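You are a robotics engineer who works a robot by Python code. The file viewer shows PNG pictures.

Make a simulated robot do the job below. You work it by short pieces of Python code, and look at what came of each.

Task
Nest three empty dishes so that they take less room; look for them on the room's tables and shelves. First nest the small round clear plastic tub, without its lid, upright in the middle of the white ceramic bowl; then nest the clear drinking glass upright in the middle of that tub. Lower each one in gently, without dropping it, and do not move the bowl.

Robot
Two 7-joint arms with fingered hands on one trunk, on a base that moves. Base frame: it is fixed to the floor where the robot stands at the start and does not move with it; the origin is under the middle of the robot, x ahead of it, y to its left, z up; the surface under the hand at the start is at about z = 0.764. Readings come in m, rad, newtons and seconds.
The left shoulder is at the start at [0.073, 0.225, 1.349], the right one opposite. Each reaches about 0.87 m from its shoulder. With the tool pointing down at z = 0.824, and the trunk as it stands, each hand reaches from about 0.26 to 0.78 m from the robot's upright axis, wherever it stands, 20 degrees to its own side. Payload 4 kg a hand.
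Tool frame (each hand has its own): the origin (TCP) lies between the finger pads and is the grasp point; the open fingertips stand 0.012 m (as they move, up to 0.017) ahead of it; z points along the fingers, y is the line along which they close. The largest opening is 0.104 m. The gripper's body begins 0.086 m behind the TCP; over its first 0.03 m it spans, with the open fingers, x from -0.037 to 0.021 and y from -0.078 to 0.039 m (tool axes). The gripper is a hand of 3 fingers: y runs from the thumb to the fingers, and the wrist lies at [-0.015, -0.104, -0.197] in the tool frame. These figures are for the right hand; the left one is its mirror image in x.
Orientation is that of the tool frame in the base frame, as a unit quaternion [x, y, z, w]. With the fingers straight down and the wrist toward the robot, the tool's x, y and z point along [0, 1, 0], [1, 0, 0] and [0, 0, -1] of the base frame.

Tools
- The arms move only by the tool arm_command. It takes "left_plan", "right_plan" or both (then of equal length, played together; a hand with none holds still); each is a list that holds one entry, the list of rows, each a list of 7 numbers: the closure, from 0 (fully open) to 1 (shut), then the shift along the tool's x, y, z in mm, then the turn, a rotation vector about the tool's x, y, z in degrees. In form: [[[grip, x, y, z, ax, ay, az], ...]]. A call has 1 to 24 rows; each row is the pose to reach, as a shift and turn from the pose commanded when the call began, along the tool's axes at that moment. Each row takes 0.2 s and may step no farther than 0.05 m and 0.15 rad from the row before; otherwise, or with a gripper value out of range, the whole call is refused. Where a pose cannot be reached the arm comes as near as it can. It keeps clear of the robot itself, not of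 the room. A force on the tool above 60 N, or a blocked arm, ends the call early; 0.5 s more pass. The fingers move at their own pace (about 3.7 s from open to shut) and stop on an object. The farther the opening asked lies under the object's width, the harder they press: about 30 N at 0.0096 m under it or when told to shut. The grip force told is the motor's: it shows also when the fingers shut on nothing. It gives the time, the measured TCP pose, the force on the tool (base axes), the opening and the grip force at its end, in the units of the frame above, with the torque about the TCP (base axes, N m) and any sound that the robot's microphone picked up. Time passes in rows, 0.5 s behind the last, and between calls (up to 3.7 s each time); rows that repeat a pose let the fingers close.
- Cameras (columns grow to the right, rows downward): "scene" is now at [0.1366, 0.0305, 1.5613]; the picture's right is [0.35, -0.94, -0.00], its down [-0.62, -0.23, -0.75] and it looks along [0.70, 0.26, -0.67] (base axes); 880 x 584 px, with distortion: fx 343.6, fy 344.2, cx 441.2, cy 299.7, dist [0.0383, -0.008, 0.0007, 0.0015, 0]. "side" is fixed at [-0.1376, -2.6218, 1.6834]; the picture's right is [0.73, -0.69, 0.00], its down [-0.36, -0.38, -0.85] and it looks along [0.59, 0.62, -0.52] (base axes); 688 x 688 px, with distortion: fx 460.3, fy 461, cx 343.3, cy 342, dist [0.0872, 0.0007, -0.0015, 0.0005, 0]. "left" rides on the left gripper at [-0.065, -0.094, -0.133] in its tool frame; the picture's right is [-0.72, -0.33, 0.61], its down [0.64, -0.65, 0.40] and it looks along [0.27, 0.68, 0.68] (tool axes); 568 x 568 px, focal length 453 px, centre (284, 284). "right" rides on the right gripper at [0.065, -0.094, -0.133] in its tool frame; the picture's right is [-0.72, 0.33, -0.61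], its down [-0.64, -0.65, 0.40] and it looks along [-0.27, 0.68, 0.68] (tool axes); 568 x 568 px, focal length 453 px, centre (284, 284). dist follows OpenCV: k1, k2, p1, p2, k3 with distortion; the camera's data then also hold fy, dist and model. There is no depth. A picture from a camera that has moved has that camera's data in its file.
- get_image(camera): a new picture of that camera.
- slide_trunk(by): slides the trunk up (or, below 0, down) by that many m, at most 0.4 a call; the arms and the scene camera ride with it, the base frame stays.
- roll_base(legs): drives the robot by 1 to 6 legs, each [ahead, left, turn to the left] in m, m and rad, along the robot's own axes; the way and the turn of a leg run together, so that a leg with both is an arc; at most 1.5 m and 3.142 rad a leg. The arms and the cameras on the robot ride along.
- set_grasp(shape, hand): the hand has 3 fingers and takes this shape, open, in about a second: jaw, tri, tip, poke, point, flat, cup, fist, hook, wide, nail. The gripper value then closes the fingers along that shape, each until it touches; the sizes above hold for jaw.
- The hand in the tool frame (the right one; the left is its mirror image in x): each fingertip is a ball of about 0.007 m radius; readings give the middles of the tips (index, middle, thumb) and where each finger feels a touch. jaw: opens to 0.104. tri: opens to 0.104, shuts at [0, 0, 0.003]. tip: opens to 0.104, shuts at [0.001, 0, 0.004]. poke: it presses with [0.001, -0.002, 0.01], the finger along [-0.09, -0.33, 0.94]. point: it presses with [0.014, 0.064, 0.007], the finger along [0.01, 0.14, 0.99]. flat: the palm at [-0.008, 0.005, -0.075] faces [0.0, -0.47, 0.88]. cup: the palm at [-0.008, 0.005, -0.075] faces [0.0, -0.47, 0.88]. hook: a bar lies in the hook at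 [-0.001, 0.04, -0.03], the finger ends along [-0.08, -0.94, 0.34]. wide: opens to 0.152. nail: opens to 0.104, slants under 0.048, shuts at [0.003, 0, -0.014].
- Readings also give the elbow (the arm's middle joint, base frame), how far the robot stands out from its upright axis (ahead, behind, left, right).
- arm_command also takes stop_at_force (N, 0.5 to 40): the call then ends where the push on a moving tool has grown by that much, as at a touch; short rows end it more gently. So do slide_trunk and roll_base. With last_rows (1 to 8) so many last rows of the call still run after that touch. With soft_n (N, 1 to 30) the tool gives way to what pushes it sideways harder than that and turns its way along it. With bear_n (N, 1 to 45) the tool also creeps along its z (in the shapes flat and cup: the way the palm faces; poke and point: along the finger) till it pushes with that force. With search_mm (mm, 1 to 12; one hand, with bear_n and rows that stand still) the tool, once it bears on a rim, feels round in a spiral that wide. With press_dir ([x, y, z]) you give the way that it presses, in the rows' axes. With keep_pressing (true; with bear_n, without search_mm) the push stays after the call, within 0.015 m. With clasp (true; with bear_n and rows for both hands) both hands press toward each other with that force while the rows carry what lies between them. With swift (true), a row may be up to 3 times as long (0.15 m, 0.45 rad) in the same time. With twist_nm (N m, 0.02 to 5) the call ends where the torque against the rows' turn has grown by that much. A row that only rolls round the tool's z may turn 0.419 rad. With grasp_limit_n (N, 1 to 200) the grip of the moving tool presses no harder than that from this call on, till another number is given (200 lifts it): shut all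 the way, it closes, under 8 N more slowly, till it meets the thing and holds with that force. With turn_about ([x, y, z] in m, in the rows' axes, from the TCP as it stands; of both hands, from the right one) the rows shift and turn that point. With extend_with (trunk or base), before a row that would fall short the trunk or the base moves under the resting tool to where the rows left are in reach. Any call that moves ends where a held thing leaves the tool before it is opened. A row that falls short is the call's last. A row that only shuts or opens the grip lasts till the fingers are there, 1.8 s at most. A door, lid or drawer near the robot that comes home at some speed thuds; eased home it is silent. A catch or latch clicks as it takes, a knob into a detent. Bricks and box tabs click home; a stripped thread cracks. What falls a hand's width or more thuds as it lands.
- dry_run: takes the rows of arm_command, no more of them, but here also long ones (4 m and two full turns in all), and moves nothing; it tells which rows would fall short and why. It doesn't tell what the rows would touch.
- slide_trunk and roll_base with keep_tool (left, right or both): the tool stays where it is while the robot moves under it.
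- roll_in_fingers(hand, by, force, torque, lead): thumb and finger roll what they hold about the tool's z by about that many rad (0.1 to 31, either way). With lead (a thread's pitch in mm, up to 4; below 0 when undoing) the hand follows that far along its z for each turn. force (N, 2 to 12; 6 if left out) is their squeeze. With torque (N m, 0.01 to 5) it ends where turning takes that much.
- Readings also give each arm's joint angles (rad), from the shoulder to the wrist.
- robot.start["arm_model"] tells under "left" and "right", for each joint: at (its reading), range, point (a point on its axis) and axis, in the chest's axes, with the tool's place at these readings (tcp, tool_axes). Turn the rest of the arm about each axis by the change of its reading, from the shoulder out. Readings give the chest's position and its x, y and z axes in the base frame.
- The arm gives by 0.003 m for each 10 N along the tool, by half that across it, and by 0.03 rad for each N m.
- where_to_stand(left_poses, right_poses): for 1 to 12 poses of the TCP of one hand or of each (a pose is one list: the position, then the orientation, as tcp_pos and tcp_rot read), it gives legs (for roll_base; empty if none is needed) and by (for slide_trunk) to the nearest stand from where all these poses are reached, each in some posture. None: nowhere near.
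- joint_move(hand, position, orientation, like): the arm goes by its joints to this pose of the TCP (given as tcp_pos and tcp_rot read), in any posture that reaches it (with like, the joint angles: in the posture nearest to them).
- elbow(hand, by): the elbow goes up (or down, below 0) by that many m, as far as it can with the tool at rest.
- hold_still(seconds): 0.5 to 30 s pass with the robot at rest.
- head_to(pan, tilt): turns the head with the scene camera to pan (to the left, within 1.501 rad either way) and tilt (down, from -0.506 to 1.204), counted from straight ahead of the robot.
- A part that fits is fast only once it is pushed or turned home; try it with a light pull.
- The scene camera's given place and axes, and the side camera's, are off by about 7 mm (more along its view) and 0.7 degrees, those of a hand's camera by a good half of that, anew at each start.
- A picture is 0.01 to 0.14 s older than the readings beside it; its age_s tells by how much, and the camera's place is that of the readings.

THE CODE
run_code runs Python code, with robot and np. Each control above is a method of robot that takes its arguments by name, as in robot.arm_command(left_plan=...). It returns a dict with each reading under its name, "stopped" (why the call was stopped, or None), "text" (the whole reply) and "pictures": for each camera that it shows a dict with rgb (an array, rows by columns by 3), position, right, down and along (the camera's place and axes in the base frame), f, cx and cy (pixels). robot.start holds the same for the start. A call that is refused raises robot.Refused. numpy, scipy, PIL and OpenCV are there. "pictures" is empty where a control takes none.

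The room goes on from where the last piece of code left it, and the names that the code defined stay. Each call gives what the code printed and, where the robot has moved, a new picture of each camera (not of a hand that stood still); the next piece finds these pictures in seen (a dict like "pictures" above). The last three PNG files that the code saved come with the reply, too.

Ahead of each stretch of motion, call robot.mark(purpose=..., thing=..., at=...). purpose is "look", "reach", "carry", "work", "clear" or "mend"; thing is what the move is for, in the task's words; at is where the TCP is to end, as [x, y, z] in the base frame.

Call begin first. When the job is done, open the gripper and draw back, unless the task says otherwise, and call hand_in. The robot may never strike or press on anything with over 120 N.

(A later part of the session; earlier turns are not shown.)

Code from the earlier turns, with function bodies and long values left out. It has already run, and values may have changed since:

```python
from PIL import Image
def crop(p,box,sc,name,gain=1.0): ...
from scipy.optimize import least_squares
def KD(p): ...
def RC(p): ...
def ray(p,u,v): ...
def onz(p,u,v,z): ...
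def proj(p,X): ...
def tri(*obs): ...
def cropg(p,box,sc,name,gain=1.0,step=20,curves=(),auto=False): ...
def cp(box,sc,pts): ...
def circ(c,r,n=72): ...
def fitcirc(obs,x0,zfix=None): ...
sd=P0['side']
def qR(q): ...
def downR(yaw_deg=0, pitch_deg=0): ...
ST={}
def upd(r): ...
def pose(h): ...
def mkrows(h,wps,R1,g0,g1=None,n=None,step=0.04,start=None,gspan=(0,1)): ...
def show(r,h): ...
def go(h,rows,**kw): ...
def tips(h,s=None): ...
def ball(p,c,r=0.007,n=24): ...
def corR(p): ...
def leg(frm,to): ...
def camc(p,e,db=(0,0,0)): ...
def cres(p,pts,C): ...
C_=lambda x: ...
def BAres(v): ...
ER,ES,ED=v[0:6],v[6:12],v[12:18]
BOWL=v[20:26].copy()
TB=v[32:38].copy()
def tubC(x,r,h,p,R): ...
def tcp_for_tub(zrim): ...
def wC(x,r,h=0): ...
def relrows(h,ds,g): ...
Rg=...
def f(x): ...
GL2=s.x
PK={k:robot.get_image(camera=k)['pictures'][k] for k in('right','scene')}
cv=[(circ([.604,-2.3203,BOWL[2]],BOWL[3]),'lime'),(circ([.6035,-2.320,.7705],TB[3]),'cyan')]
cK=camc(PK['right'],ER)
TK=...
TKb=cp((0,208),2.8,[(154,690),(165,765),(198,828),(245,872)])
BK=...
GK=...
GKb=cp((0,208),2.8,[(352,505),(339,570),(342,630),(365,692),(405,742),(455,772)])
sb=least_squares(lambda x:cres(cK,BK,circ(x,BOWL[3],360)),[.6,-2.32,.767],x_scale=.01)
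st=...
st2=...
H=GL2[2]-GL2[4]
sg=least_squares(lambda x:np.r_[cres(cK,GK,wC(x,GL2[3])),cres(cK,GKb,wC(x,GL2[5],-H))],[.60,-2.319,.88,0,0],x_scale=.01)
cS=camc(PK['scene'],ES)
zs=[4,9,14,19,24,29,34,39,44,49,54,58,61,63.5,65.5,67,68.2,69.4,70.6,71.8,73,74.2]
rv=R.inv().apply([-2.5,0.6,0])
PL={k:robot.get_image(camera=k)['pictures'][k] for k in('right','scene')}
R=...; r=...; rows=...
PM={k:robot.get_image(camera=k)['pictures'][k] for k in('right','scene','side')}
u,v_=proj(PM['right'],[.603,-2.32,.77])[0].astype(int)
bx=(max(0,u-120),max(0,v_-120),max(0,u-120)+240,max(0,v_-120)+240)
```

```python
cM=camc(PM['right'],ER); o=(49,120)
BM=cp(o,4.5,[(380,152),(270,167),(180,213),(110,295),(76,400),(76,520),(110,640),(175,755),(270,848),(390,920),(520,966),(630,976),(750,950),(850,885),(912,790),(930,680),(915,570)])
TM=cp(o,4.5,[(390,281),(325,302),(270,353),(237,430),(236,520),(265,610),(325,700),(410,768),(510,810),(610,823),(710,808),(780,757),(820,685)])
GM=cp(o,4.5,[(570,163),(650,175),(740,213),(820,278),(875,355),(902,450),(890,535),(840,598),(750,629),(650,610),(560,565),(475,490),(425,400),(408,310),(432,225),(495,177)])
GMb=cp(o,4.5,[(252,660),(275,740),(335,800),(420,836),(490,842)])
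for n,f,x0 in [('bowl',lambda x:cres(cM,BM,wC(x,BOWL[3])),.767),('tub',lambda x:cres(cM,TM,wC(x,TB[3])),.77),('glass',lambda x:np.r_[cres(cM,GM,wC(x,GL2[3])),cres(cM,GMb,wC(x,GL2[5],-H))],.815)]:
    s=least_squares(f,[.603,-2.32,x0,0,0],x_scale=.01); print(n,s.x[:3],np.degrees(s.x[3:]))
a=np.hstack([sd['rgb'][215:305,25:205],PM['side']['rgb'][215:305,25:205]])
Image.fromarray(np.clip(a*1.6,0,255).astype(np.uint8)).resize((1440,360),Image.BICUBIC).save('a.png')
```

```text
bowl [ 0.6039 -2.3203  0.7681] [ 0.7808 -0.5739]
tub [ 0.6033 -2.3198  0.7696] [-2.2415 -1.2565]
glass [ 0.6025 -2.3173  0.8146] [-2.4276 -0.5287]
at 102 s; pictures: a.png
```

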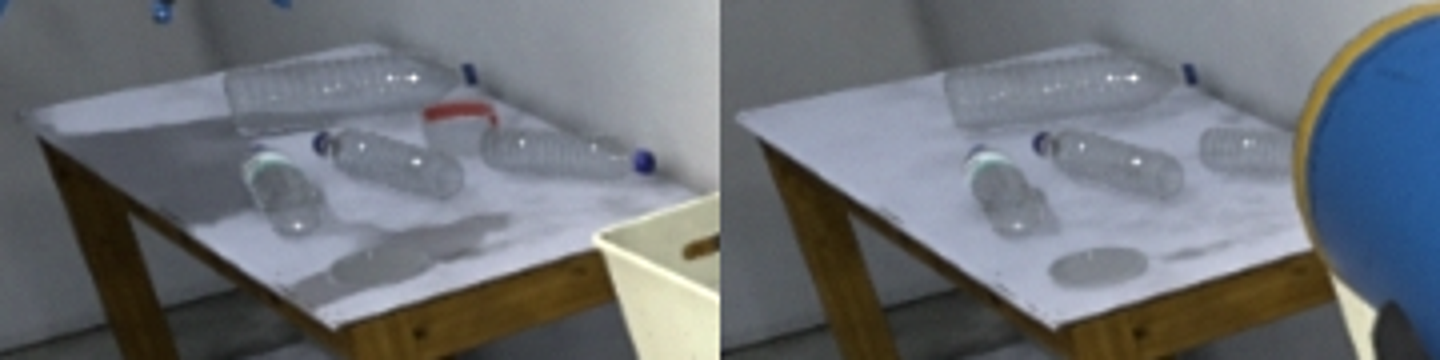

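Request:
hand_in()

```text
Handed in.
```

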